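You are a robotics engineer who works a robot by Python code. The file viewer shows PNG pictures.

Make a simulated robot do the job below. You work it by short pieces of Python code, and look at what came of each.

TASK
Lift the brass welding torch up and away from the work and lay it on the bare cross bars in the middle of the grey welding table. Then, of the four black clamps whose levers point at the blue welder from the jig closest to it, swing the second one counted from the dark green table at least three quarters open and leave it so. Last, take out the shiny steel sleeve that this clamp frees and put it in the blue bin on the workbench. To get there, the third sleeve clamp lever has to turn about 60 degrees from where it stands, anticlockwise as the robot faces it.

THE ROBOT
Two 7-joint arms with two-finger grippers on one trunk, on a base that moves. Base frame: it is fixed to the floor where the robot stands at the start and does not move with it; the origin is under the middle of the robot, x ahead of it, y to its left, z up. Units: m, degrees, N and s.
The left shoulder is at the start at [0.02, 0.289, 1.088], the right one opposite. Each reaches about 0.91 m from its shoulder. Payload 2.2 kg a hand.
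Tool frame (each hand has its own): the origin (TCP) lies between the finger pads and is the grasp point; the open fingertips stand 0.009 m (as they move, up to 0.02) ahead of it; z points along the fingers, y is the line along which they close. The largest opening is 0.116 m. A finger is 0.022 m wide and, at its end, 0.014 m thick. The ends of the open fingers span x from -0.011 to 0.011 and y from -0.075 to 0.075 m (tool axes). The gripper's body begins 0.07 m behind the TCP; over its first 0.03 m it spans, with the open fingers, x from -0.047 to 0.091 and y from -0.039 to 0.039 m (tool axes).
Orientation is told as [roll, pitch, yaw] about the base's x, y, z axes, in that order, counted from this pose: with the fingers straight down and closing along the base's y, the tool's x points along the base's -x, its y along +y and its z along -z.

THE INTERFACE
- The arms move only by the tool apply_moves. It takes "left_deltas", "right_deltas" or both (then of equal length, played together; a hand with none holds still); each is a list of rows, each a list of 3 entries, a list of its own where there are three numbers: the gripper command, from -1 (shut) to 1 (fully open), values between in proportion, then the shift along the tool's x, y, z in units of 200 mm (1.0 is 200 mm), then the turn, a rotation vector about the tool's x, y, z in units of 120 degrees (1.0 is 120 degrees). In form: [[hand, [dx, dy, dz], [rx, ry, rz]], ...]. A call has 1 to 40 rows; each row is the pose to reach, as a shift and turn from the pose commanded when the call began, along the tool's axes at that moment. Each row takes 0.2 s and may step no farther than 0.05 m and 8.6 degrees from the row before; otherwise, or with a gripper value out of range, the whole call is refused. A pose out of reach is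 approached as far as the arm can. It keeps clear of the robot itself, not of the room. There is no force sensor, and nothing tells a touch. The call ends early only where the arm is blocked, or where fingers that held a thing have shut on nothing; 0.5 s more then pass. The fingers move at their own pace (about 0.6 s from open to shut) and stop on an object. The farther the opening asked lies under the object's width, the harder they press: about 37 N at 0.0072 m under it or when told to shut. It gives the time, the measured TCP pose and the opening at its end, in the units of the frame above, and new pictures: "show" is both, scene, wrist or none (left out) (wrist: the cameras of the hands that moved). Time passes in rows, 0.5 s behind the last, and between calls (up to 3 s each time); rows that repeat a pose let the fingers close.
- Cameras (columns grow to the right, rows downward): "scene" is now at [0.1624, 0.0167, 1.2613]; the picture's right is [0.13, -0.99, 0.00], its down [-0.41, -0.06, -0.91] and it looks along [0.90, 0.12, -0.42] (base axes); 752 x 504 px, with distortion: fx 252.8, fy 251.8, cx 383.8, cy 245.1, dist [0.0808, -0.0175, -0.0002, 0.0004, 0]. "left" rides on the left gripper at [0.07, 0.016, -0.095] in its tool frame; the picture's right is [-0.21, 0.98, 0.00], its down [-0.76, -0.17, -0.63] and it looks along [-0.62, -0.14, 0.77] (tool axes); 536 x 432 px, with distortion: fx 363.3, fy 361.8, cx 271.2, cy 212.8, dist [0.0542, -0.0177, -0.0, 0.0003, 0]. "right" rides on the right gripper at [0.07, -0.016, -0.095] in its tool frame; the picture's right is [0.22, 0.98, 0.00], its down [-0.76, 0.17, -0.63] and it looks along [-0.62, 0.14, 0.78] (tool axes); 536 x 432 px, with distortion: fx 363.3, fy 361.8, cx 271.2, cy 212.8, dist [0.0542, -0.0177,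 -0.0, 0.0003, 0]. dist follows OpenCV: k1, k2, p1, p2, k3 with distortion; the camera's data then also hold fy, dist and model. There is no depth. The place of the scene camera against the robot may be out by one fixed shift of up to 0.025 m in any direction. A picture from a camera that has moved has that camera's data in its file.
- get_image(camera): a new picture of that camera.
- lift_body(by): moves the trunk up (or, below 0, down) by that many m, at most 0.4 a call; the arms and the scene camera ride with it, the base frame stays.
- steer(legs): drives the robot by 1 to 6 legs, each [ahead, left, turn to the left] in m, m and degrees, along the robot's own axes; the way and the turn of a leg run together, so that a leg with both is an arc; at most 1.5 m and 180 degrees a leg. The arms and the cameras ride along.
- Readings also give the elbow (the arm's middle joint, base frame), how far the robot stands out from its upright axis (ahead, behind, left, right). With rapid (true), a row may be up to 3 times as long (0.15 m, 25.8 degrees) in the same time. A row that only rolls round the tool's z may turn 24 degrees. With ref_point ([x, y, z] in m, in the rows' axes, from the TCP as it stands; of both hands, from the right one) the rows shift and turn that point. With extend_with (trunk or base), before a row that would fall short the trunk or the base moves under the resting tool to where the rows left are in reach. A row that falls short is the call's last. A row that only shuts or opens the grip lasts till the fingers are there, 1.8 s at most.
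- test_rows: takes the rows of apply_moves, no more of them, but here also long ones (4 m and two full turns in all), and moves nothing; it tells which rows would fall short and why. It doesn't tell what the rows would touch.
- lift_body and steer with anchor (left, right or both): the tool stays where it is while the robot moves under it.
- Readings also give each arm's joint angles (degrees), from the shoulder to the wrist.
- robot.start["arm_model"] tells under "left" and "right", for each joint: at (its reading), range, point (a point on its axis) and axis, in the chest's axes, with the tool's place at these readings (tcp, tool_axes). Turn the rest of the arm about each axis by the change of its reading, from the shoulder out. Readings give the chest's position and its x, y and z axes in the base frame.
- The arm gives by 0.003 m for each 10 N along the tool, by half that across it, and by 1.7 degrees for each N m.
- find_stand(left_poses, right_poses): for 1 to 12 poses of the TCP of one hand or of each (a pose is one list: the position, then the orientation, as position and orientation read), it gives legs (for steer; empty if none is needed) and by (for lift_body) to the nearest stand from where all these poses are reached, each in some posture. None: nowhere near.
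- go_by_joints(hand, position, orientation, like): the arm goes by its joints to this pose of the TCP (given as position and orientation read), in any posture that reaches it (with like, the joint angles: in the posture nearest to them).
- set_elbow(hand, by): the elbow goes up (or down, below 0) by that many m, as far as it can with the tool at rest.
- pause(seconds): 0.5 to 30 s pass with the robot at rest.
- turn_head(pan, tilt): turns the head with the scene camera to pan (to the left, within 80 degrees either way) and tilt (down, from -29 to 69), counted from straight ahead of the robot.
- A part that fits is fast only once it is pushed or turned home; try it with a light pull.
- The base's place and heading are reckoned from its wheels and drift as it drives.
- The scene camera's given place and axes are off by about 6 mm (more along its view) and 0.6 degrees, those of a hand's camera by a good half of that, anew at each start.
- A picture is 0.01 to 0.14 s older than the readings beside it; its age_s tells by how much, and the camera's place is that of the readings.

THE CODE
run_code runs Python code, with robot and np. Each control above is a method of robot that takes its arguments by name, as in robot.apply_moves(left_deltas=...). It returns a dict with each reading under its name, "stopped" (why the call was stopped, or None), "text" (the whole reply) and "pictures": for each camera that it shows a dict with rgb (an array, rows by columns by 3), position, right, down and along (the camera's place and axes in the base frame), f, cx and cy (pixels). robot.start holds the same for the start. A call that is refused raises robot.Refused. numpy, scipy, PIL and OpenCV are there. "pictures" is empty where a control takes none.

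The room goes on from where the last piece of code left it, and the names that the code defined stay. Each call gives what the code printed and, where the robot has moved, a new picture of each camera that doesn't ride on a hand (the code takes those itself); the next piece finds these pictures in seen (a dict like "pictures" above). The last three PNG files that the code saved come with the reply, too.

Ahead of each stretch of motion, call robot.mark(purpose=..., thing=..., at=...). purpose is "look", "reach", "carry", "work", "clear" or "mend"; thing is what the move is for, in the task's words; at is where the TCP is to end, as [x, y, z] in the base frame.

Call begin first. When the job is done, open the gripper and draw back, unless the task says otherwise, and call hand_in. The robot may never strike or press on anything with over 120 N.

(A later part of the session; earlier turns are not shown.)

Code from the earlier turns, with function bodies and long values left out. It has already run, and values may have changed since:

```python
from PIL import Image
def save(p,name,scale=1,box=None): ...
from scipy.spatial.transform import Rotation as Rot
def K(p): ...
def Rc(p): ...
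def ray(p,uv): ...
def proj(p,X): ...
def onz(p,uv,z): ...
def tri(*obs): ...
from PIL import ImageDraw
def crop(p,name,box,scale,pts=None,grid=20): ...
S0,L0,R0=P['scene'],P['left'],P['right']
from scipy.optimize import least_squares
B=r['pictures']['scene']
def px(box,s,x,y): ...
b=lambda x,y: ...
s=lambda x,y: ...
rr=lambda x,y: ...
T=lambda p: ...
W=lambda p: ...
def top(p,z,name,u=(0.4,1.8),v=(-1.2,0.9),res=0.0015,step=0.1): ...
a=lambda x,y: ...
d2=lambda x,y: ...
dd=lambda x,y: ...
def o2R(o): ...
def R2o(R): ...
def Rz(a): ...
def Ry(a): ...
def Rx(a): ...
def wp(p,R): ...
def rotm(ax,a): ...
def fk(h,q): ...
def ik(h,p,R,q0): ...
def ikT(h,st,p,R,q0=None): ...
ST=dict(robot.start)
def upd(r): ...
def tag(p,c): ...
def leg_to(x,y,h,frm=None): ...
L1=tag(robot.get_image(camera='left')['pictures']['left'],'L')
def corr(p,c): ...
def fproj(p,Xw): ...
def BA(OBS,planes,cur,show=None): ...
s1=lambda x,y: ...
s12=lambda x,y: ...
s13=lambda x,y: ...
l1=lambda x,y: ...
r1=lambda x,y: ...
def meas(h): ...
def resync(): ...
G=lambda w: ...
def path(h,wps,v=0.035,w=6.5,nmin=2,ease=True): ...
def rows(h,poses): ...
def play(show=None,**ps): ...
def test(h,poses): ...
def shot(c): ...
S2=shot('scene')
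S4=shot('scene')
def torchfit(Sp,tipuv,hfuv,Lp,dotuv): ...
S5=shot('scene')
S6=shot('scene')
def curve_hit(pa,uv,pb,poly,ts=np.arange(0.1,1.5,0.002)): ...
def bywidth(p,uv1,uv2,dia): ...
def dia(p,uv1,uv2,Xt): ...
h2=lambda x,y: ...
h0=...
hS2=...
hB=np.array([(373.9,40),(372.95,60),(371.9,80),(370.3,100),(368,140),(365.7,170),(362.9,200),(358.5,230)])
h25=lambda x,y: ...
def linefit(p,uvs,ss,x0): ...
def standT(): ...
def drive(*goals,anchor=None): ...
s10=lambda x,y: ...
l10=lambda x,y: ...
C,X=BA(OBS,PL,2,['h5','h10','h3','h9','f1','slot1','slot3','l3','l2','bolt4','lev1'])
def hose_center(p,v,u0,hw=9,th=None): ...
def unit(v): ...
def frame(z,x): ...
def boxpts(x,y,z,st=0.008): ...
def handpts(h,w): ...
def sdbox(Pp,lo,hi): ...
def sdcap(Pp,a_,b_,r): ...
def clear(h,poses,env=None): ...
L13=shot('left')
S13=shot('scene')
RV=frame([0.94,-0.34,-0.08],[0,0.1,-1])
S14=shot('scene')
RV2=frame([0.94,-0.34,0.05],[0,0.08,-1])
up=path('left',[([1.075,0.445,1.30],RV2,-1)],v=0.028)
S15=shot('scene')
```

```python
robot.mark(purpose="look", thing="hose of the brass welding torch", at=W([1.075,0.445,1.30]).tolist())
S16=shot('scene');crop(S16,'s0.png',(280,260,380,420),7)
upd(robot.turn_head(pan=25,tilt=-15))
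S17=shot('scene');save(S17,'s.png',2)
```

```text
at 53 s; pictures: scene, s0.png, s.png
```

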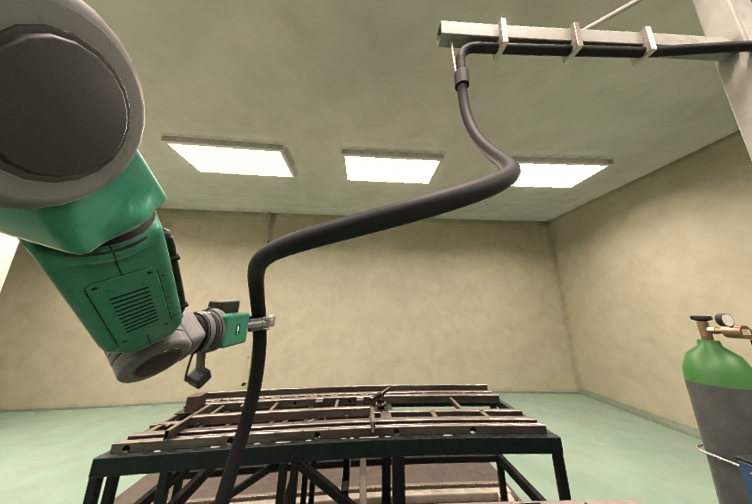

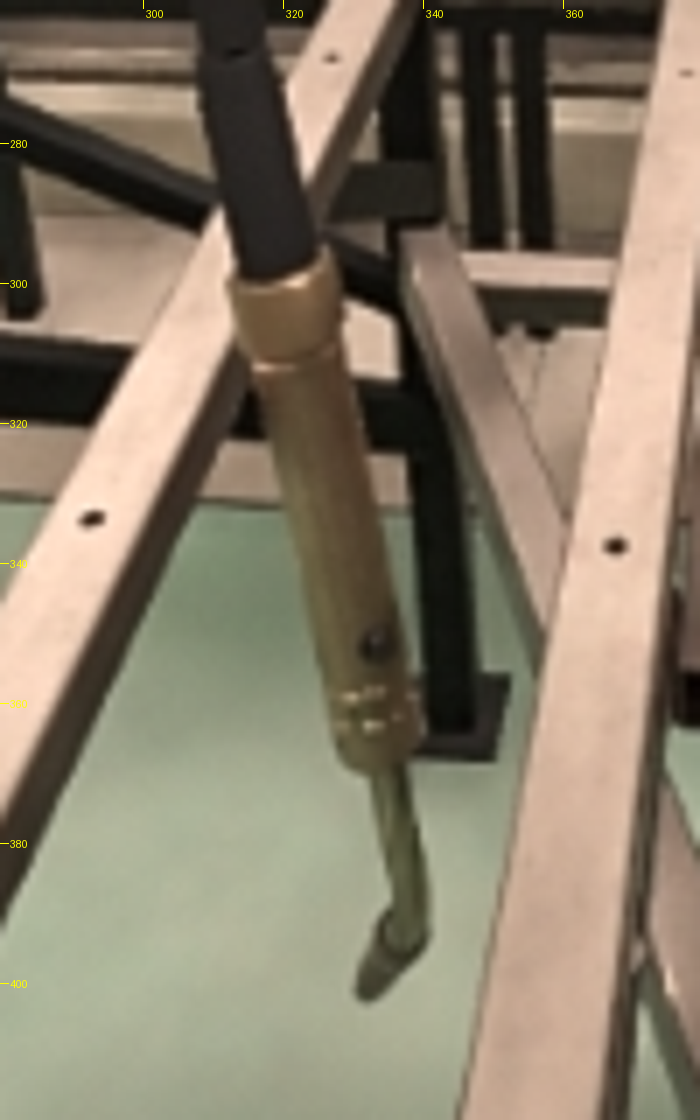

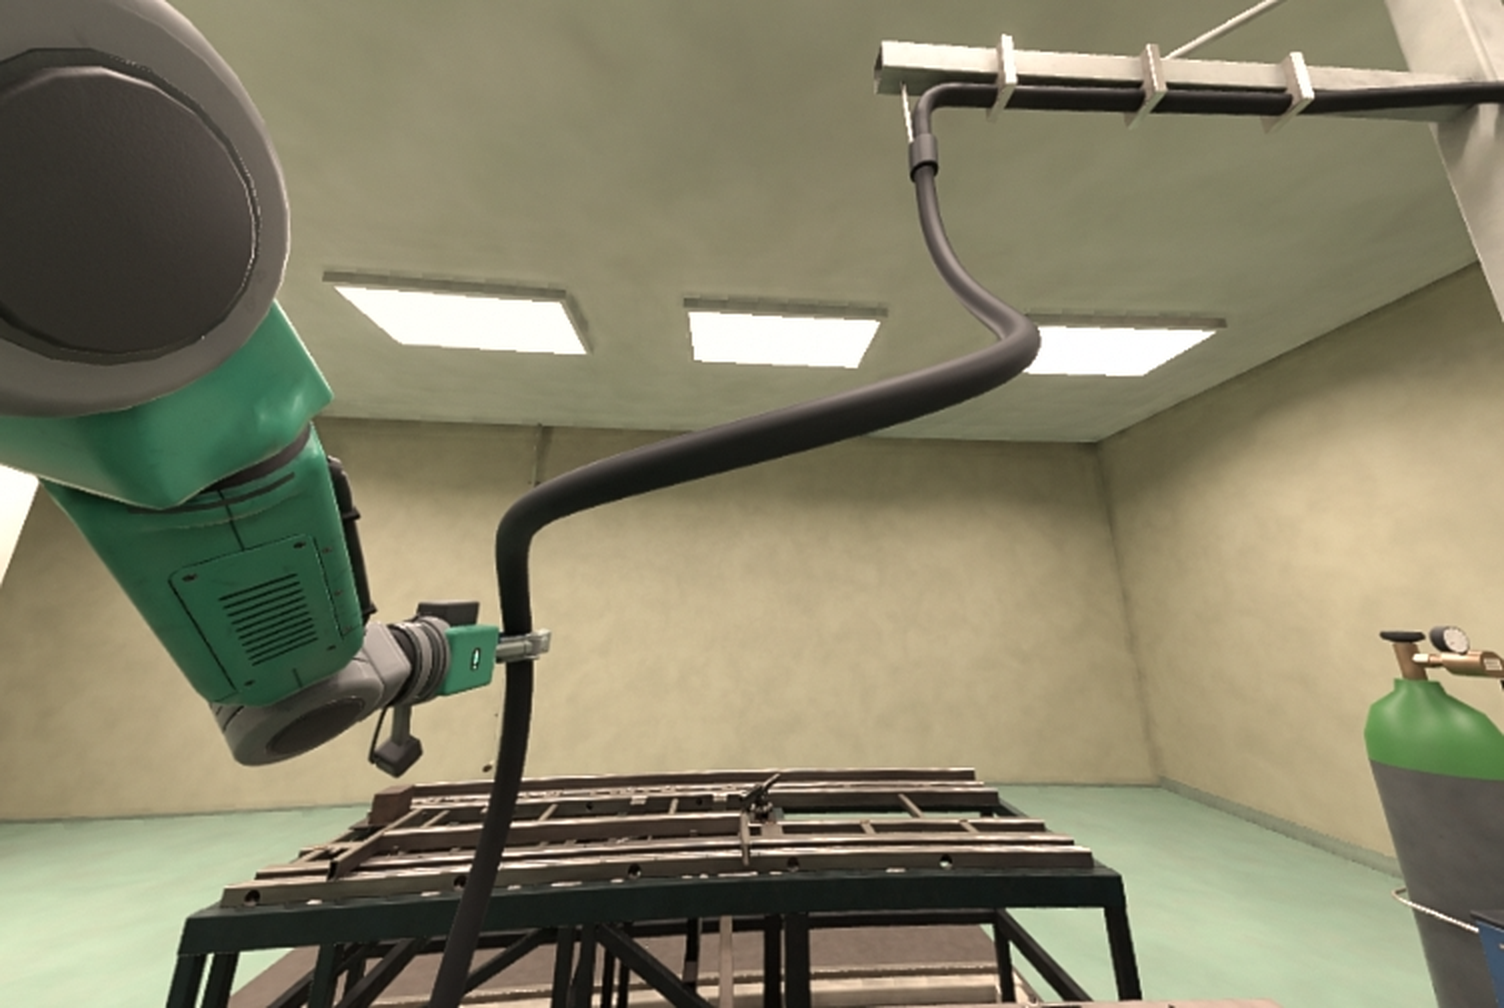

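```python
from scipy.optimize import minimize
from scipy.interpolate import splprep,splev
import time
NS=28
def resample(pts,n):
    tck,_=splprep(np.array(pts).T,s=0.0002,k=3);q=np.array(splev(np.linspace(0,1,600),tck)).T
    l=np.r_[0,np.cumsum(np.linalg.norm(np.diff(q,axis=0),axis=1))];return np.c_[[np.interp(np.linspace(0,l[-1],n+1),l,q[:,i]) for i in range(3)]].T,l[-1]
def align(a_,b_):
    c=np.cross(a_,b_);s_=np.linalg.norm(c);return np.eye(3) if s_<1e-9 else rotm(c,np.arctan2(s_,a_@b_))
# chain runs from the boot end (frame x = torch axis) to the anchor
def chain_from(pts,R0_):
    q,L=resample(pts,NS);R=R0_;om=[]
    for t in list(np.diff(q,axis=0))+[np.array([0,0,1.])]:
        R2=align(R[:,0],unit(t))@R;om.append(Rot.from_matrix(R.T@R2).as_rotvec());R=R2
    return np.array(om),R,L
def fwd(om,p0,R0_,ds):
    E=Rot.from_rotvec(om).as_matrix();Rs=np.empty((NS+1,3,3));R=R0_
    for i in range(NS+1): R=R@E[i];Rs[i]=R
    return np.r_[[p0],p0+np.cumsum(Rs[:NS,:,0]*ds,0)],Rs
def solve(om,om0,p0,R0_,anc,RA,L,Lg,it=400):
    ds=L/NS;w=1/Lg**3;om=om.copy();step=min(0.5,12*Lg**3)
    for k in range(it):
        q,Rs=fwd(om,p0,R0_,ds);Rm=(Rs+np.r_[[R0_],Rs[:-1]])/2
        mid=(q[1:]+q[:-1])/2;cs=np.r_[np.cumsum(mid[::-1],0)[::-1],[np.zeros(3)]]-q*np.arange(NS,-1,-1)[:,None]
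        Mg=np.cross(cs,[0,0,-w*ds]);g=((om-om0)/ds-np.einsum('nij,ni->nj',Rm,Mg)).ravel()
        J=np.concatenate([np.cross(Rm.transpose(0,2,1),(q[-1]-q)[:,None,:]),Rm.transpose(0,2,1)],2).reshape(-1,6).T
        e=np.r_[anc-q[-1],Rot.from_matrix(RA@Rs[-1].T).as_rotvec()];JJ=J@J.T
        lam=np.linalg.solve(JJ,J@g);d=-step*ds*(g-J.T@lam)+J.T@np.linalg.solve(JJ,e)*0.3
        n=np.abs(d).max();om+=d.reshape(-1,3)*min(1,0.05/n)
        if n<2e-5: break
    F=lam[:3]+[0,0,-w*L];M=lam[3:]+np.cross(q[-1]-q[0],lam[:3])+Mg[0]
    return om,q,F,M
init=[(1.158,0.356,0.739),(1.19,0.385,0.738),(1.25,0.397,0.745),(1.305,0.365,0.755),(1.323,0.31,0.775),(1.315,0.214,0.825),(1.29,0.14,0.895),(1.235,0.068,1.03),(1.19,0.043,1.13),(1.15,0.025,1.24),(1.11,0.002,1.44),(1.09,-0.018,1.72),(1.08,-0.03,1.98)]
anc=np.array(init[-1]);omI,RA,LH=chain_from(init,Rz(47.3));print(LH)
def bootpose(p,Q): return np.array(p)+Q@[0.201,0,0],Q
cases=[(S2,bootpose([1.021,0.208,0.739],Rz(47.3))),(S4,bootpose([1.023,0.209,0.843],Rz(47)@Ry(15))),(S5,bootpose([1.003,0.467,0.81],Rz(37)@Ry(8.8))),(S6,bootpose([1.004,0.466,0.741],Rz(38.8)))]
ims=[Image.fromarray(p['rgb']).crop((170,0,520,300)).resize((700,600)) for p,_ in cases]
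t0=time.time()
for al,Lg,colr in [(0,0.12,'red'),(0,0.16,'yellow'),(0,0.22,'cyan'),(1,1.0,'magenta')]:
    om=omI
    for im,(p,(p0,Q)) in zip(ims,cases):
        om,q,F,M=solve(om,omI*al,p0,Q,anc,RA,LH,Lg);print(al,Lg,'F/EI',F.round(1),'M/EI local',(Q.T@M).round(1))
        ImageDraw.Draw(im).line([tuple((x-[170,0])*2) for x in fproj(corr(p,C),W(q[:20]))],fill=colr)
print(time.time()-t0)
o=Image.new('RGB',(1400,1200))
for i,im in enumerate(ims): o.paste(im,(700*(i%2),600*(i//2)))
o.save('m.png')
```

```text
1.5878408893136946
0 0.12 F/EI [-44.  -39.5 -98.8] M/EI local [  0.9   9.3 -13.2]
0 0.12 F/EI [ -35.8  -36.7 -100.3] M/EI local [ 1.5 11.6 -9.7]
0 0.12 F/EI [ -42.3 -107.5  -82.2] M/EI local [  0.4   7.6 -16.8]
0 0.12 F/EI [ -45.1 -112.6  -77.2] M/EI local [  0.2   4.  -18.6]
0 0.16 F/EI [-30.4 -15.8 -55.2] M/EI local [  0.3   3.6 -10.2]
0 0.16 F/EI [-28.7 -14.1 -47.3] M/EI local [ 0.7  5.8 -9.3]
0 0.16 F/EI [-28.3 -47.5 -37.4] M/EI local [  0.3   2.5 -13.3]
0 0.16 F/EI [-28.6 -50.1 -38.4] M/EI local [  0.1   0.  -13.7]
0 0.22 F/EI [-18.1  -7.6 -31.3] M/EI local [-0.2  0.1 -6.6]
0 0.22 F/EI [-19.6  -6.8 -25.7] M/EI local [ 0.1  1.  -7.1]
0 0.22 F/EI [-18.  -21.1 -16.6] M/EI local [ 0.  -1.1 -9.5]
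0 0.22 F/EI [-17.2 -22.6 -18.1] M/EI local [-0.2 -2.4 -9.1]
1 1.0 F/EI [-0.1 -0.1 -0.3] M/EI local [ 0.  0. -0.]
1 1.0 F/EI [ 0.3  0.7 -4.2] M/EI local [ 0.7 -0.4  0.3]
1 1.0 F/EI [-1.  -3.4  4. ] M/EI local [-0.2 -0.5 -0.4]
1 1.0 F/EI [-1.9 -6.3 10.3] M/EI local [-1.  -0.6 -0.7]
0.6521871089935303
at 53 s; pictures: m.png
```

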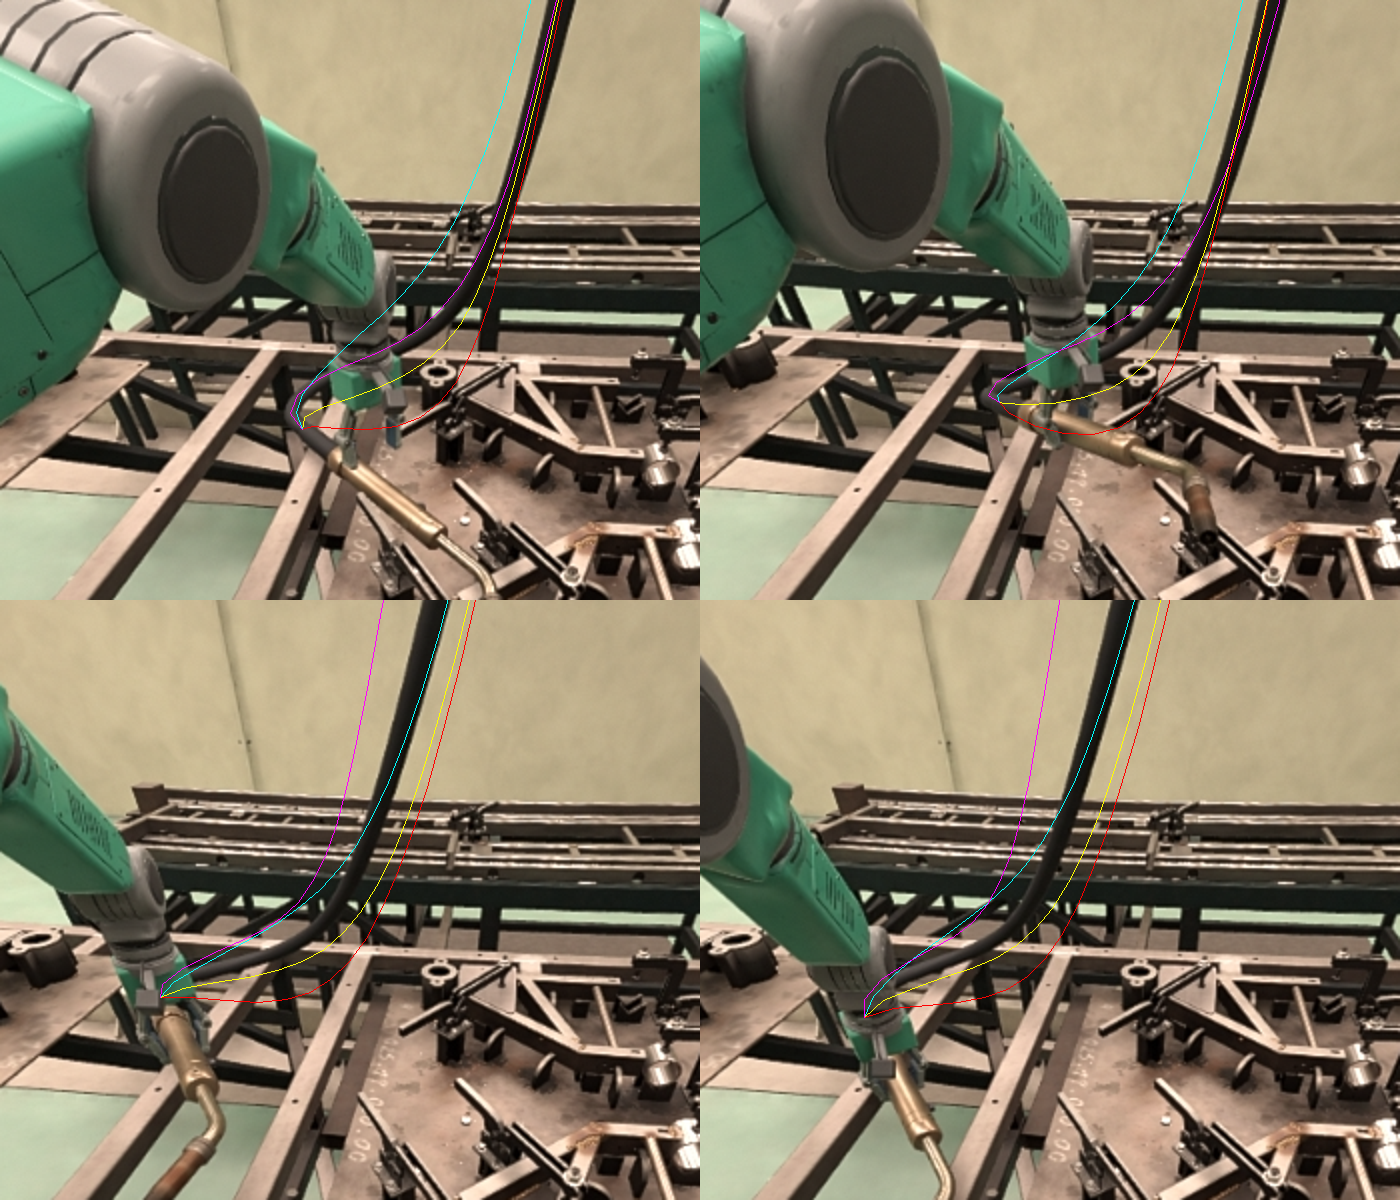

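```python
mm=lambda i,x,y:((x-700*(i%2))/2+170-.5,(y-600*(i//2))/2-.5)
DATA=[[(corr(S0,C),h0[2:]),(corr(B,C),np.r_[hB,[(375.5,0)]]),(corr(S2,C),np.array(hS2[2:])),(corr(L1,C),np.array([h2(*q) for q in[(870,510),(908,545),(915,590),(820,708),(770,738)]]))],
[(corr(S4,C),np.array([px((270,100),5,*q) for q in[(218,492),(260,466),(320,448),(510,378),(600,322),(680,240),(735,130),(790,10)]]+[(455,2)]))],
[(corr(S5,C),np.array([px((170,130),5,*q) for q in[(490,285),(600,260),(700,228),(780,180),(850,100),(895,10)]]+[(368,70),(386,2)]))],
[(corr(S6,C),np.array([px((170,130),5,*q) for q in[(500,295),(600,258),(700,220),(780,168),(835,90),(875,10)]]+[(364,70),(382,2)]))]]
def polydist(Q,poly):
    a_=poly[:-1];d_=np.diff(poly,axis=0);t=np.clip(((Q[:,None]-a_)*d_).sum(2)/(d_*d_).sum(1),0,1);e=Q[:,None]-a_-t[...,None]*d_
    i=np.linalg.norm(e,axis=2).argmin(1);ee=e[np.arange(len(Q)),i];return np.linalg.norm(ee,axis=1)*np.sign(ee[:,0]*d_[i,1]-ee[:,1]*d_[i,0])
S17c=corr(S17,C)
def resid(x,al):
    om=omI;res=[fproj(S17c,W(x[2:5]))[0]-(461.5,86)]
    for dat,(p,(p0,Q)) in zip(DATA,cases):
        om,q,F,M=solve(om,omI*al,p0,Q,x[2:5],RA@Rx(x[5]*57.3),x[1],x[0])
        for pc,pts in dat:
            c=(W(q)-pc['position'])@Rc(pc);ok=(c[:,2]>0.05)&(np.hypot(c[:,0],c[:,1])<1.9*c[:,2])
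            res.append(polydist(pts,fproj(pc,W(q[ok])))*(0.4 if pc['cam']=='L' else 1))
    return np.concatenate(res)
FIT={}
for al in (0,0.5,1):
    s_=least_squares(resid,[0.18,LH,*anc,0.1],args=(al,),diff_step=None,jac=lambda x,al:np.array([(resid(x+e,al)-resid(x-e,al))/(2*e.sum()) for e in np.diag([.003,.005,.005,.005,.005,.1])]).T,max_nfev=15,x_scale=[.01,.02,.02,.02,.02,.5])
    FIT[al]=s_.x;print(al,s_.x,np.sqrt(np.mean(s_.fun**2)))
```

```text
0 [ 0.2163  1.5395  1.0348 -0.0288  1.9317 -3.1084] 3.951383872076428
0.5 [ 0.2812  1.5888  1.0613 -0.023   1.9588 -2.0696] 2.2433124190737486
1 [ 0.2569  1.6584  1.1307 -0.0318  2.0387  8.3853] 2.8895586315937583
at 53 s; pictures: none, as the robot has not moved
```

```python
def restshape(Lg):
    om0=omI.copy();ds=LH/NS;p0,Q=cases[0][1]
    om,q,_,_=solve(omI,omI,p0,Q,anc,RA,LH,5.0)
    q,Rs=fwd(om,p0,Q,ds);Rm=(Rs+np.r_[[Q],Rs[:-1]])/2
    mid=(q[1:]+q[:-1])/2;cs=np.r_[np.cumsum(mid[::-1],0)[::-1],[np.zeros(3)]]-q*np.arange(NS,-1,-1)[:,None]
    g=np.einsum('nij,ni->nj',Rm,np.cross(cs,[0,0,-ds/Lg**3])).ravel()
    J=np.concatenate([np.cross(Rm.transpose(0,2,1),(q[-1]-q)[:,None,:]),Rm.transpose(0,2,1)],2).reshape(-1,6).T
    return om-ds*(g-J.T@np.linalg.solve(J@J.T,J@g)).reshape(-1,3)
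ims=[Image.fromarray(p['rgb']).crop((170,0,520,300)).resize((700,600)) for p,_ in cases]
for Lg,colr in [(0.14,'red'),(0.17,'yellow'),(0.2,'cyan'),(0.25,'magenta'),(0.32,'white')]:
    om=omI;om0=restshape(Lg);rs=[]
    for im,dat,(p,(p0,Q)) in zip(ims,DATA,cases):
        om,q,F,M=solve(om,om0,p0,Q,anc,RA,LH,Lg);rs.append(np.sqrt(np.mean(polydist(dat[0][1],fproj(dat[0][0],W(q[:22])))**2)).round(1))
        ImageDraw.Draw(im).line([tuple((x-[170,0])*2) for x in fproj(corr(p,C),W(q[:20]))],fill=colr)
    print(Lg,rs,F.round(1),(Q.T@M).round(1))
o=Image.new('RGB',(1400,1200))
for i,im in enumerate(ims): o.paste(im,(700*(i%2),600*(i//2)))
o.save('m.png')
MODELS=[('a1',restshape(0.19),0.19),('a.5',omI*.5,0.2),('a0',omI*0,0.18)]
for nm,om0,Lg in MODELS:
  for uu in (0.9,1.05):
    for yaw in (65,85):
        om=omI;out=[]
        for roll in (0,-45,-90,-135):
            Q=Rz(yaw)@Rx(roll);p0=np.array([uu,0.534,0.742])+Q@[0.115,0,0]
            om,q,F,M=solve(om,om0,p0,Q,anc,RA,LH,Lg);Fl=Rz(-yaw)@F;Ml=Rz(-yaw)@M
            out.append('%d F%s M%s'%(roll,Fl.round().astype(int),Ml.round(1)))
        print(nm,uu,yaw,' | '.join(out))
```

```text
0.14 [np.float64(1.6), np.float64(7.1), np.float64(10.8), np.float64(13.0)] [ -28.1  -60.  -103.4] [ 11.7  -0.5 -10.9]
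0.17 [np.float64(1.6), np.float64(5.9), np.float64(7.7), np.float64(7.4)] [-19.7 -43.6 -44.9] [ 4.9 -0.4 -7.8]
0.2 [np.float64(1.6), np.float64(5.3), np.float64(7.5), np.float64(6.9)] [-13.7 -31.9 -20.6] [ 2.2 -0.5 -5.4]
0.25 [np.float64(1.6), np.float64(4.9), np.float64(8.9), np.float64(9.3)] [ -8.3 -20.9  -3.6] [ 0.4 -0.6 -3.3]
0.32 [np.float64(1.6), np.float64(5.0), np.float64(11.2), np.float64(12.6)] [ -5.  -13.8   4.5] [-0.4 -0.6 -1.9]
a1 0.9 65 0 F[-46 -20 -18] M[ 2.4 -2.3 -7. ] | -45 F[-41 -20 -32] M[ 5.4 -3.4 -5.1] | -90 F[-39 -26 -39] M[ 7.1 -4.  -1.6] | -135 F[-49 -45 -15] M[ 8.5 -4.   4.4]
a1 0.9 85 0 F[-56  -9 -15] M[ 1.5 -4.3 -7.1] | -45 F[-49 -12 -30] M[ 4.1 -5.5 -3.6] | -90 F[-50 -22 -30] M[ 4.9 -5.5  2.4] | -135 F[-65 -36   0] M[ 7.4 -4.2  7.6]
a1 1.05 65 0 F[-48  -9 -21] M[ 2.  -3.  -6.7] | -45 F[-42 -12 -36] M[ 4.5 -4.1 -3.9] | -90 F[-42 -22 -37] M[ 4.8 -4.1  2.1] | -135 F[-57 -38  -4] M[ 6.9 -2.9  7.3]
a1 1.05 85 0 F[-53   3 -21] M[ 0.8 -4.5 -6.3] | -45 F[-45  -3 -37] M[ 2.7 -5.3 -1.9] | -90 F[-49 -14 -28] M[ 2.7 -4.3  4.8] | -135 F[-66 -22   3] M[ 5.9 -2.4  8.8]
a.5 0.9 65 0 F[-44 -17  -4] M[-1.1 -1.7 -8.9] | -45 F[-37 -14 -22] M[ 2.6 -2.9 -7.5] | -90 F[-31 -13 -37] M[ 5.7 -3.8 -5.9] | -135 F[-27 -14 -49] M[ 7.8 -4.5 -3.3]
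a.5 0.9 85 0 F[-56  -5   1] M[-2.  -3.2 -9.8] | -45 F[-46  -5 -19] M[ 1.7 -4.8 -7.5] | -90 F[-37  -7 -37] M[ 4.6 -6.  -4.5] | -135 F[-33 -15 -43] M[ 5.3 -6.3  1.5]
a.5 1.05 65 0 F[-48  -6  -6] M[-1.4 -2.2 -9.1] | -45 F[-39  -6 -25] M[ 2.2 -3.7 -7.2] | -90 F[-32  -7 -41] M[ 5.1 -4.7 -4.7] | -135 F[-27 -15 -49] M[ 5.3 -4.9  1.3]
a.5 1.05 85 0 F[-54   7  -4] M[-2.3 -3.5 -9.5] | -45 F[-43   4 -25] M[ 1.1 -5.2 -6.7] | -90 F[-33  -1 -43] M[ 3.4 -6.1 -2.6] | -135 F[-35 -12 -39] M[ 3.1 -5.3  4.3]
a0 0.9 65 0 F[-52 -15 -22] M[ -0.3  -2.7 -13.1] | -45 F[-51 -14 -26] M[  0.1  -3.2 -12.7] | -90 F[-50 -13 -29] M[  0.6  -3.7 -12.3] | -135 F[-49 -13 -33] M[  1.   -4.2 -11.9]
a0 0.9 85 0 F[-61  -1 -23] M[ -0.6  -4.9 -13.7] | -45 F[-60  -1 -27] M[ -0.1  -5.5 -13.1] | -90 F[-58  -1 -32] M[  0.3  -6.  -12.4] | -135 F[-56   0 -36] M[  0.7  -6.6 -11.7]
a0 1.05 65 0 F[-55  -3 -26] M[ -0.3  -3.5 -13.2] | -45 F[-53  -2 -30] M[  0.1  -4.1 -12.7] | -90 F[-52  -2 -35] M[  0.6  -4.6 -12.2] | -135 F[-50  -1 -39] M[  1.   -5.1 -11.6]
a0 1.05 85 0 F[-57  12 -31] M[ -0.6  -5.7 -12.9] | -45 F[-55  11 -37] M[ -0.2  -6.4 -12.1] | -90 F[-53  11 -42] M[  0.3  -6.9 -11.2] | -135 F[-50  10 -47] M[  0.7  -7.5 -10.2]
at 53 s; pictures: m.png
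```

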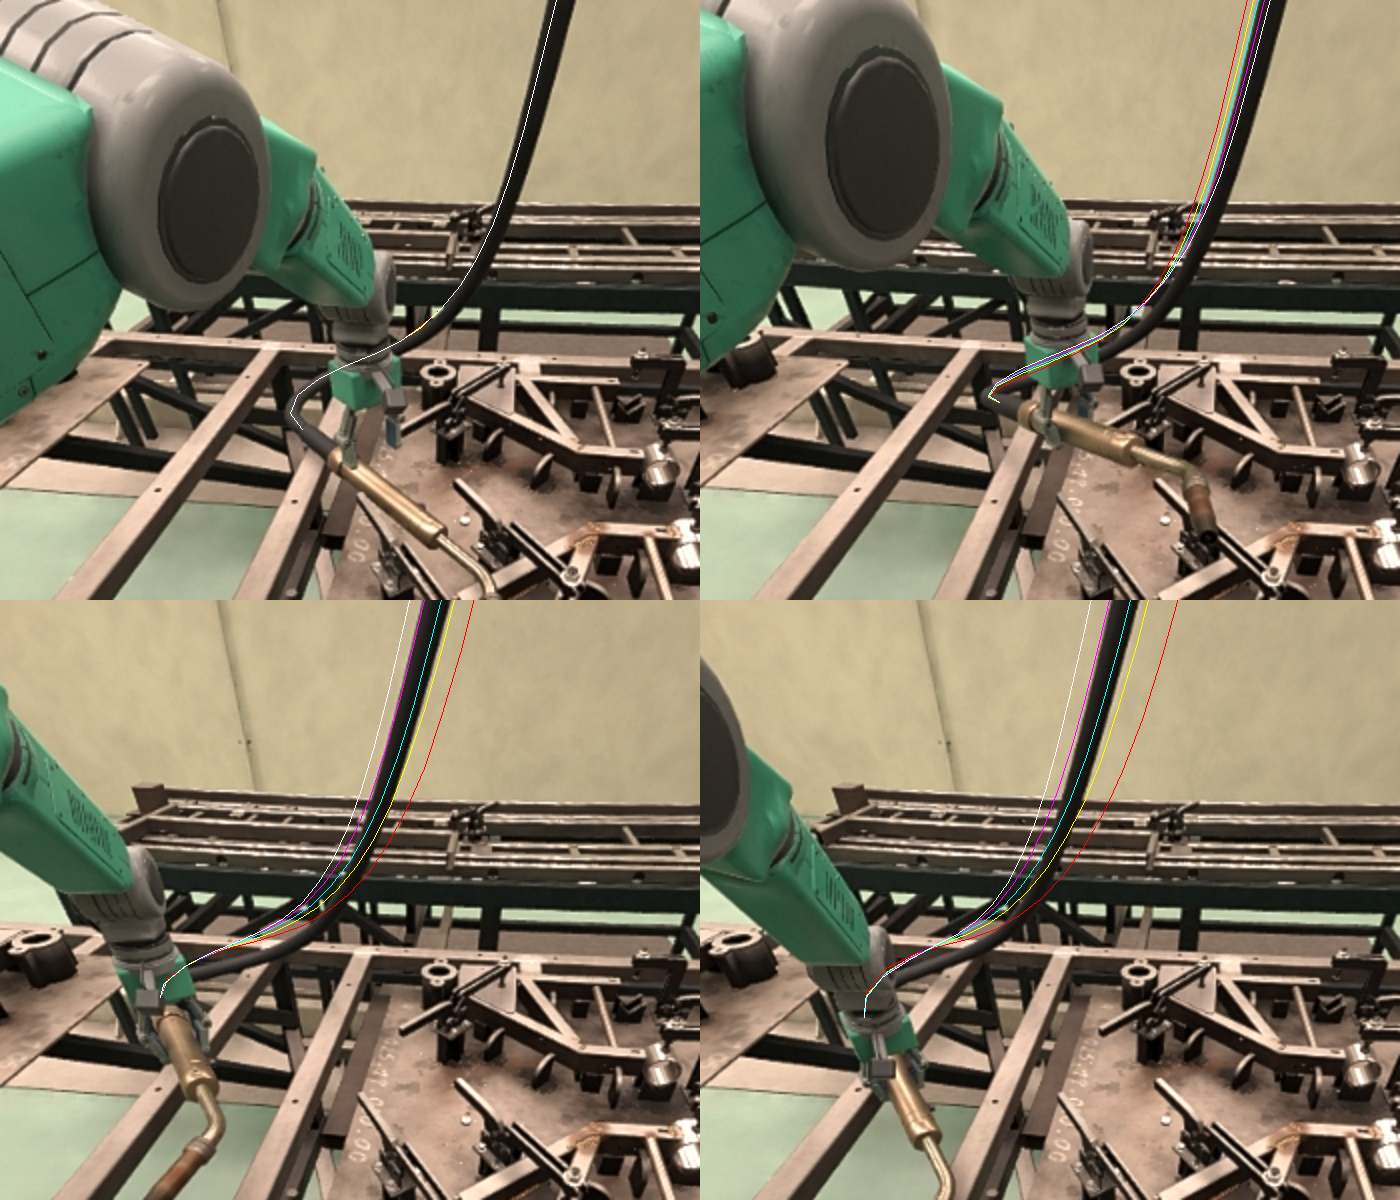

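```python
def solvec(om,om0,p0,R0_,anc,RA,L,Lg,it=3000,zf=0.735):
    ds=L/NS;w=1/Lg**3;om=om.copy();step=0.02
    for k in range(it):
        q,Rs=fwd(om,p0,R0_,ds);Rm=(Rs+np.r_[[R0_],Rs[:-1]])/2
        mid=(q[1:]+q[:-1])/2;fz=-w*ds+np.clip(zf-mid[:,2],0,None)*w*ds/0.012
        cs=np.r_[np.cumsum((mid*fz[:,None])[::-1],0)[::-1],[np.zeros(3)]]-q*np.r_[np.cumsum(fz[::-1])[::-1],0][:,None]
        Mg=np.cross(cs,[0,0,1.]);g=((om-om0)/ds-np.einsum('nij,ni->nj',Rm,Mg)).ravel()
        J=np.concatenate([np.cross(Rm.transpose(0,2,1),(q[-1]-q)[:,None,:]),Rm.transpose(0,2,1)],2).reshape(-1,6).T
        e=np.r_[anc-q[-1],Rot.from_matrix(RA@Rs[-1].T).as_rotvec()];JJ=J@J.T
        lam=np.linalg.solve(JJ,J@g);d=-step*ds*(g-J.T@lam)+J.T@np.linalg.solve(JJ,e)*0.3
        n=np.abs(d).max();om+=d.reshape(-1,3)*min(1,0.05/n)
        if n<2e-5: break
    return om,q,lam[:3]+[0,0,fz.sum()],lam[3:]+np.cross(q[-1]-q[0],lam[:3])+Mg[0]
def need(Fl,Ml,sf,sr,mg):
    Nf=(mg*(sr-0.115)+Fl[2]*(0.338-sr)-Ml[1])/(sr-sf);Nr=mg-Fl[2]-Nf
    ff=(Ml[2]+Fl[1]*(0.338-sr))/(sr-sf);fr=-Fl[1]-ff
    return min(max(np.hypot(ff,Fl[0]*k)/Nf,np.hypot(fr,Fl[0]*(1-k))/Nr) for k in np.linspace(0,1,11))
for (nm,om0,Lg),mg in zip(MODELS,(350,200,350)):
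  for uu,yaw in [(1.1,50),(1.1,70),(0.7,-60),(0.8,-55),(0.8,-75),(0.9,-55),(0.9,-80),(1.0,-55)]:
    om=omI;out=[]
    for roll in (0,-45,-90,-135,-180):
        Q=Rz(yaw)@Rx(roll);p0=np.array([uu,0.532 if yaw>0 else 0.326,0.742])+Q@[0.09,0,0]
        om,q,F,M=solvec(om,om0,p0,Q,anc,RA,LH,Lg);Fl=Rz(-yaw)@F;Ml=Rz(-yaw)@M
        out.append('%d: roll%.1f mu%.2f'%(roll,Ml[0]-Fl[1]*0.018-mg*0.005*np.cos(np.radians(roll)),need(Fl,Ml,0.248-0.206/abs(np.sin(np.radians(yaw))),0.248,mg)))
        if roll==-90: qq=q[[2,4,6,8,10]].round(2).tolist()
    print(nm,uu,yaw,' | '.join(out),qq)
```

```text
a1 1.1 50 0: roll1.0 mu0.22 | -45: roll4.3 mu0.18 | -90: roll6.1 mu0.14 | -135: roll8.8 mu0.20 | -180: roll13.2 mu0.33 [[1.2, 0.68, 0.79], [1.2, 0.64, 0.89], [1.19, 0.55, 0.95], [1.17, 0.45, 1.01], [1.15, 0.36, 1.07]]
a1 1.1 70 0: roll-0.0 mu0.22 | -45: roll2.7 mu0.15 | -90: roll3.4 mu0.12 | -135: roll7.6 mu0.19 | -180: roll12.1 mu0.29 [[1.11, 0.71, 0.79], [1.08, 0.66, 0.89], [1.07, 0.56, 0.95], [1.07, 0.47, 1.01], [1.07, 0.38, 1.07]]
a1 0.7 -60 0: roll-3.2 mu0.11 | -45: roll-2.0 mu0.02 | -90: roll0.6 mu0.07 | -135: roll4.1 mu0.13 | -180: roll7.1 mu0.16 [[0.81, 0.16, 0.71], [0.91, 0.11, 0.72], [1.0, 0.07, 0.77], [1.07, 0.04, 0.86], [1.1, 0.01, 0.96]]
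a1 0.8 -55 0: roll-2.1 mu0.09 | -45: roll-1.0 mu0.02 | -90: roll1.1 mu0.10 | -135: roll4.3 mu0.18 | -180: roll7.1 mu0.23 [[0.92, 0.17, 0.71], [1.02, 0.11, 0.72], [1.11, 0.06, 0.77], [1.16, 0.03, 0.86], [1.18, 0.0, 0.97]]
a1 0.8 -75 0: roll-3.5 mu0.12 | -45: roll-2.6 mu0.02 | -90: roll0.0 mu0.09 | -135: roll3.7 mu0.16 | -180: roll7.0 mu0.21 [[0.87, 0.14, 0.71], [0.96, 0.07, 0.72], [1.05, 0.02, 0.77], [1.11, -0.01, 0.86], [1.14, -0.02, 0.96]]
a1 0.9 -55 0: roll-1.3 mu0.08 | -45: roll-0.3 mu0.02 | -90: roll1.5 mu0.11 | -135: roll4.4 mu0.21 | -180: roll7.2 mu0.28 [[1.02, 0.17, 0.71], [1.11, 0.11, 0.72], [1.19, 0.05, 0.78], [1.24, 0.0, 0.87], [1.24, -0.02, 0.98]]
a1 0.9 -80 0: roll-2.9 mu0.11 | -45: roll-2.2 mu0.02 | -90: roll0.1 mu0.12 | -135: roll3.7 mu0.21 | -180: roll7.0 mu0.29 [[0.95, 0.14, 0.71], [1.03, 0.06, 0.72], [1.11, -0.0, 0.77], [1.17, -0.03, 0.86], [1.19, -0.05, 0.97]]
a1 1.0 -55 0: roll-0.6 mu0.07 | -45: roll0.7 mu0.03 | -90: roll2.1 mu0.11 | -135: roll4.7 mu0.22 | -180: roll7.5 mu0.31 [[1.12, 0.17, 0.71], [1.21, 0.1, 0.72], [1.27, 0.03, 0.78], [1.29, -0.02, 0.88], [1.27, -0.05, 0.99]]
a.5 1.1 50 0: roll-1.6 mu0.41 | -45: roll2.3 mu0.32 | -90: roll5.9 mu0.25 | -135: roll8.0 mu0.15 | -180: roll8.3 mu0.19 [[1.25, 0.63, 0.78], [1.3, 0.55, 0.85], [1.29, 0.45, 0.9], [1.26, 0.36, 0.96], [1.22, 0.28, 1.04]]
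a.5 1.1 70 0: roll-2.5 mu0.49 | -45: roll1.3 mu0.32 | -90: roll4.6 mu0.20 | -135: roll4.6 mu0.14 | -180: roll7.0 mu0.24 [[1.2, 0.68, 0.8], [1.24, 0.61, 0.88], [1.23, 0.51, 0.93], [1.21, 0.41, 0.98], [1.19, 0.32, 1.05]]
a.5 0.7 -60 0: roll-2.2 mu0.23 | -45: roll-0.8 mu0.15 | -90: roll0.6 mu0.02 | -135: roll2.3 mu0.10 | -180: roll4.2 mu0.16 [[0.81, 0.16, 0.72], [0.88, 0.07, 0.73], [0.96, 0.0, 0.78], [1.02, -0.04, 0.86], [1.06, -0.05, 0.96]]
a.5 0.8 -55 0: roll-1.6 mu0.17 | -45: roll0.1 mu0.10 | -90: roll1.5 mu0.05 | -135: roll2.8 mu0.16 | -180: roll4.4 mu0.21 [[0.91, 0.16, 0.72], [0.98, 0.07, 0.72], [1.05, -0.01, 0.77], [1.1, -0.06, 0.86], [1.13, -0.08, 0.96]]
a.5 0.8 -75 0: roll-2.3 mu0.25 | -45: roll-1.0 mu0.16 | -90: roll0.3 mu0.03 | -135: roll2.0 mu0.11 | -180: roll4.1 mu0.19 [[0.86, 0.13, 0.72], [0.92, 0.04, 0.73], [0.98, -0.04, 0.77], [1.05, -0.08, 0.86], [1.09, -0.09, 0.96]]
a.5 0.9 -55 0: roll-1.2 mu0.14 | -45: roll0.8 mu0.08 | -90: roll2.1 mu0.07 | -135: roll3.2 mu0.19 | -180: roll4.7 mu0.24 [[1.01, 0.16, 0.72], [1.07, 0.06, 0.72], [1.12, -0.03, 0.77], [1.15, -0.09, 0.86], [1.17, -0.11, 0.97]]
a.5 0.9 -80 0: roll-1.9 mu0.23 | -45: roll-0.5 mu0.13 | -90: roll0.7 mu0.05 | -135: roll2.2 mu0.15 | -180: roll4.2 mu0.25 [[0.94, 0.13, 0.72], [0.98, 0.03, 0.72], [1.03, -0.06, 0.77], [1.08, -0.11, 0.86], [1.11, -0.13, 0.97]]
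a.5 1.0 -55 0: roll-0.8 mu0.12 | -45: roll1.4 mu0.07 | -90: roll2.9 mu0.08 | -135: roll3.8 mu0.21 | -180: roll5.0 mu0.27 [[1.11, 0.16, 0.72], [1.15, 0.05, 0.72], [1.17, -0.05, 0.77], [1.19, -0.11, 0.86], [1.18, -0.14, 0.97]]
a0 1.1 50 0: roll-1.8 mu0.31 | -45: roll-0.8 mu0.30 | -90: roll0.9 mu0.28 | -135: roll2.6 mu0.27 | -180: roll3.6 mu0.25 [[1.26, 0.59, 0.77], [1.31, 0.5, 0.81], [1.31, 0.4, 0.87], [1.28, 0.32, 0.94], [1.25, 0.25, 1.02]]
a0 1.1 70 0: roll-2.2 mu0.33 | -45: roll-1.2 mu0.30 | -90: roll0.5 mu0.28 | -135: roll2.1 mu0.26 | -180: roll3.1 mu0.24 [[1.23, 0.64, 0.78], [1.29, 0.56, 0.84], [1.29, 0.46, 0.89], [1.27, 0.37, 0.96], [1.24, 0.3, 1.04]]
a0 0.7 -60 0: roll-2.3 mu0.05 | -45: roll-1.2 mu0.04 | -90: roll0.5 mu0.03 | -135: roll2.2 mu0.03 | -180: roll3.2 mu0.03 [[0.81, 0.16, 0.73], [0.89, 0.08, 0.73], [0.97, 0.01, 0.77], [1.03, -0.03, 0.85], [1.07, -0.05, 0.96]]
a0 0.8 -55 0: roll-2.1 mu0.03 | -45: roll-1.1 mu0.03 | -90: roll0.6 mu0.03 | -135: roll2.4 mu0.03 | -180: roll3.4 mu0.04 [[0.92, 0.16, 0.73], [0.99, 0.07, 0.72], [1.06, -0.01, 0.76], [1.11, -0.06, 0.85], [1.13, -0.08, 0.96]]
a0 0.8 -75 0: roll-2.2 mu0.05 | -45: roll-1.1 mu0.05 | -90: roll0.6 mu0.04 | -135: roll2.3 mu0.03 | -180: roll3.3 mu0.03 [[0.87, 0.14, 0.73], [0.93, 0.04, 0.72], [1.0, -0.03, 0.77], [1.06, -0.08, 0.85], [1.09, -0.09, 0.96]]
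a0 0.9 -55 0: roll-1.9 mu0.04 | -45: roll-0.9 mu0.04 | -90: roll0.8 mu0.04 | -135: roll2.5 mu0.05 | -180: roll3.5 mu0.06 [[1.01, 0.16, 0.73], [1.07, 0.06, 0.72], [1.12, -0.03, 0.76], [1.15, -0.09, 0.85], [1.16, -0.11, 0.97]]
a0 0.9 -80 0: roll-2.0 mu0.04 | -45: roll-1.0 mu0.04 | -90: roll0.7 mu0.04 | -135: roll2.4 mu0.03 | -180: roll3.4 mu0.03 [[0.95, 0.13, 0.73], [0.99, 0.03, 0.72], [1.05, -0.06, 0.76], [1.09, -0.11, 0.85], [1.11, -0.12, 0.97]]
a0 1.0 -55 0: roll-1.7 mu0.05 | -45: roll-0.7 mu0.05 | -90: roll1.0 mu0.06 | -135: roll2.7 mu0.06 | -180: roll3.7 mu0.07 [[1.1, 0.15, 0.72], [1.15, 0.05, 0.72], [1.17, -0.05, 0.77], [1.18, -0.11, 0.86], [1.17, -0.13, 0.97]]
at 53 s; pictures: none, as the robot has not moved
```

```python
TP={'be':[.338,0,0],'c1':[.239,0,0],'c0':[.204,0,0],'hf':[0,0,0],'bend':[-.0797,.003,0],'nb':[-.1124,.0206,0],'tip':[-.1803,.0763,0]}
def fit6(obs,p0,Q0,wid=()):
    def f(x):
        Q=Rot.from_rotvec(x[3:]).as_matrix()@Q0
        return np.concatenate([fproj(corr(p,C),W(x[:3]+Q@TP[n]))[0]-uv for p,n,uv in obs]+[(x[:3]-p0)/0.05])
    s_=least_squares(f,np.r_[p0,0,0,0]);Q=Rot.from_rotvec(s_.x[3:]).as_matrix()@Q0
    print('hf',s_.x[:3],'axis',Q[:,0],'lat',Q[:,1],'tip',s_.x[:3]+Q@TP['tip'],'res',s_.fun.round(1));return s_.x[:3],Q
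c7=lambda x,y:px((280,260),7,x,y)
Qh=np.c_[[0,0,1],[.64,.77,0],[-.77,.64,0]]
fit6([(S16,'be',c7(232,42)),(S16,'c1',c7(281,266)),(S16,'c0',c7(296,345)),(S16,'hf',c7(386,752)),(S16,'bend',c7(412,905)),(S16,'nb',c7(401,938)),(S16,'tip',c7(367,993))],np.array([1.07,.45,.55]),Qh)
robot.mark(purpose="mend", thing="brass welding torch", at=W([0.96,0.415,1.54]).tolist())
upd(robot.turn_head(pan=5,tilt=15))
RV3=frame([0.94,-0.34,0.08],[0,0.08,-1])
up=path('left',[([0.96,0.415,1.54],RV3,-1)],v=0.022)
t_=test('left',up)
if 'every row' in t_['text']:
    r=play(left=up);print(T(ST['left_elbow']))
S18=shot('scene');save(S18,'s.png',2)
```

```text
hf [1.0345 0.436  0.5577] axis [0.1665 0.1489 0.9747] lat [ 0.6745  0.7056 -0.223 ] tip [1.056 0.463 0.365] res [-0.   0.2 -0.   0.1  0.2 -0.4 -0.3  0.4 -0.1 -0.6  0.3  0.3 -0.  -0.
 -0.7 -0.3  0.2]
left hand would fall short: row 8, 9, 10, 11, 12, 13, 14 (row 8: the arm would meet the robot's body; short by 0.025 m and 0.0 degrees; another posture of the arm reaches the last pose; with extend_with the robot looks for a place from which the rows are in reach)
at 54 s; pictures: scene, s.png
```

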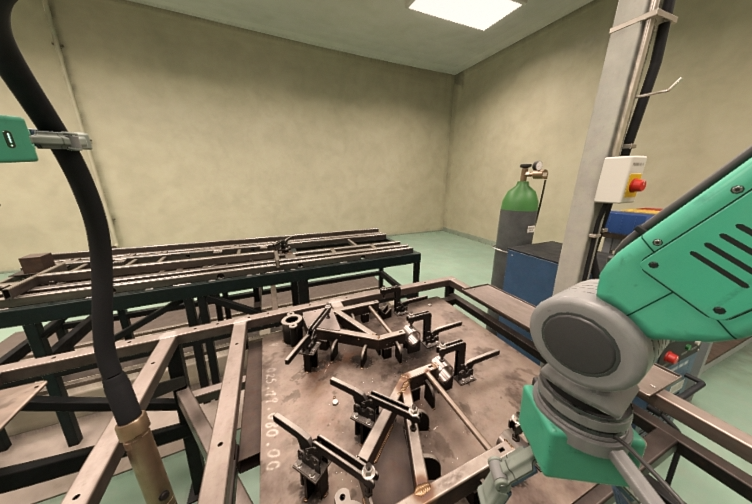

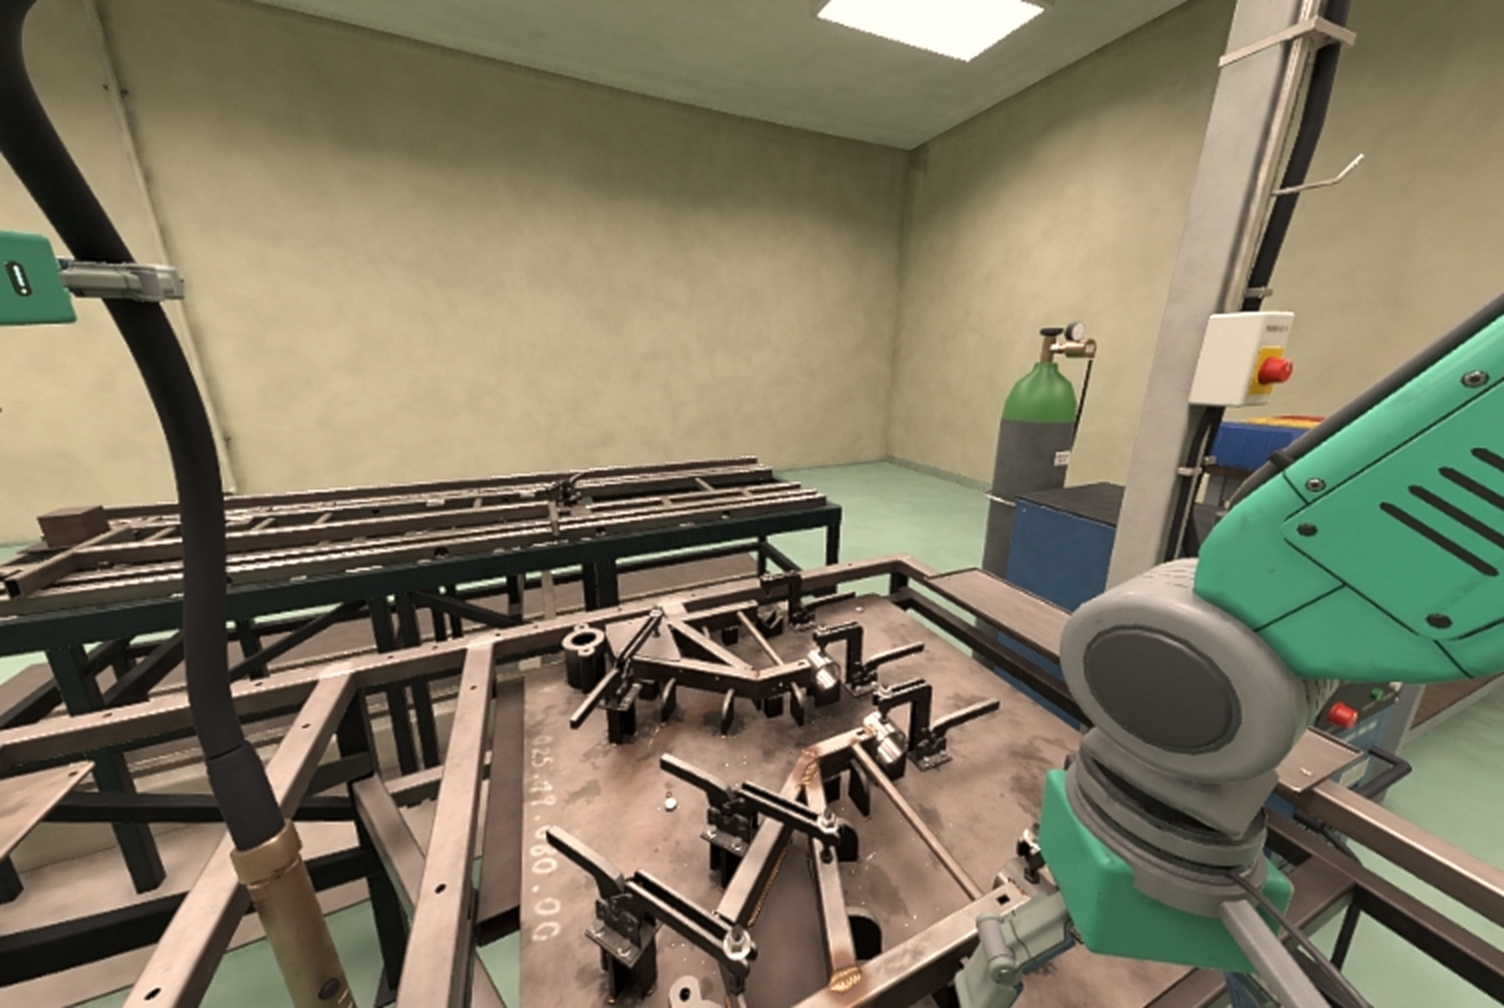

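```python
robot.mark(purpose="mend", thing="brass welding torch", at=W([1.072,0.45,1.307]).tolist())
drive((0.32,0.37,5),anchor='left');CUR=3
print(ST['left_joint angles'],T(ST['left_elbow']),ST['left_opening'])
S19=shot('scene');save(S19,'s.png',2);R19=shot('right');save(R19,'r.png',2)
up=path('left',[([0.96,0.43,1.54],RV3,-1)],v=0.022)
t_=test('left',up)
```

```text
stopped None stand [  0.331    0.3108 -15.7   ] L [1.0721 0.4539 1.306 ] R [0.6493 0.0665 0.9324] t 57.2
[156.8, -19.3, -28.2, 102.1, -28.2, 45.5, 47.4] [0.5563 0.4372 1.397 ] 0.0131
every row is in reach
at 58 s; pictures: scene, s.png, r.png
```

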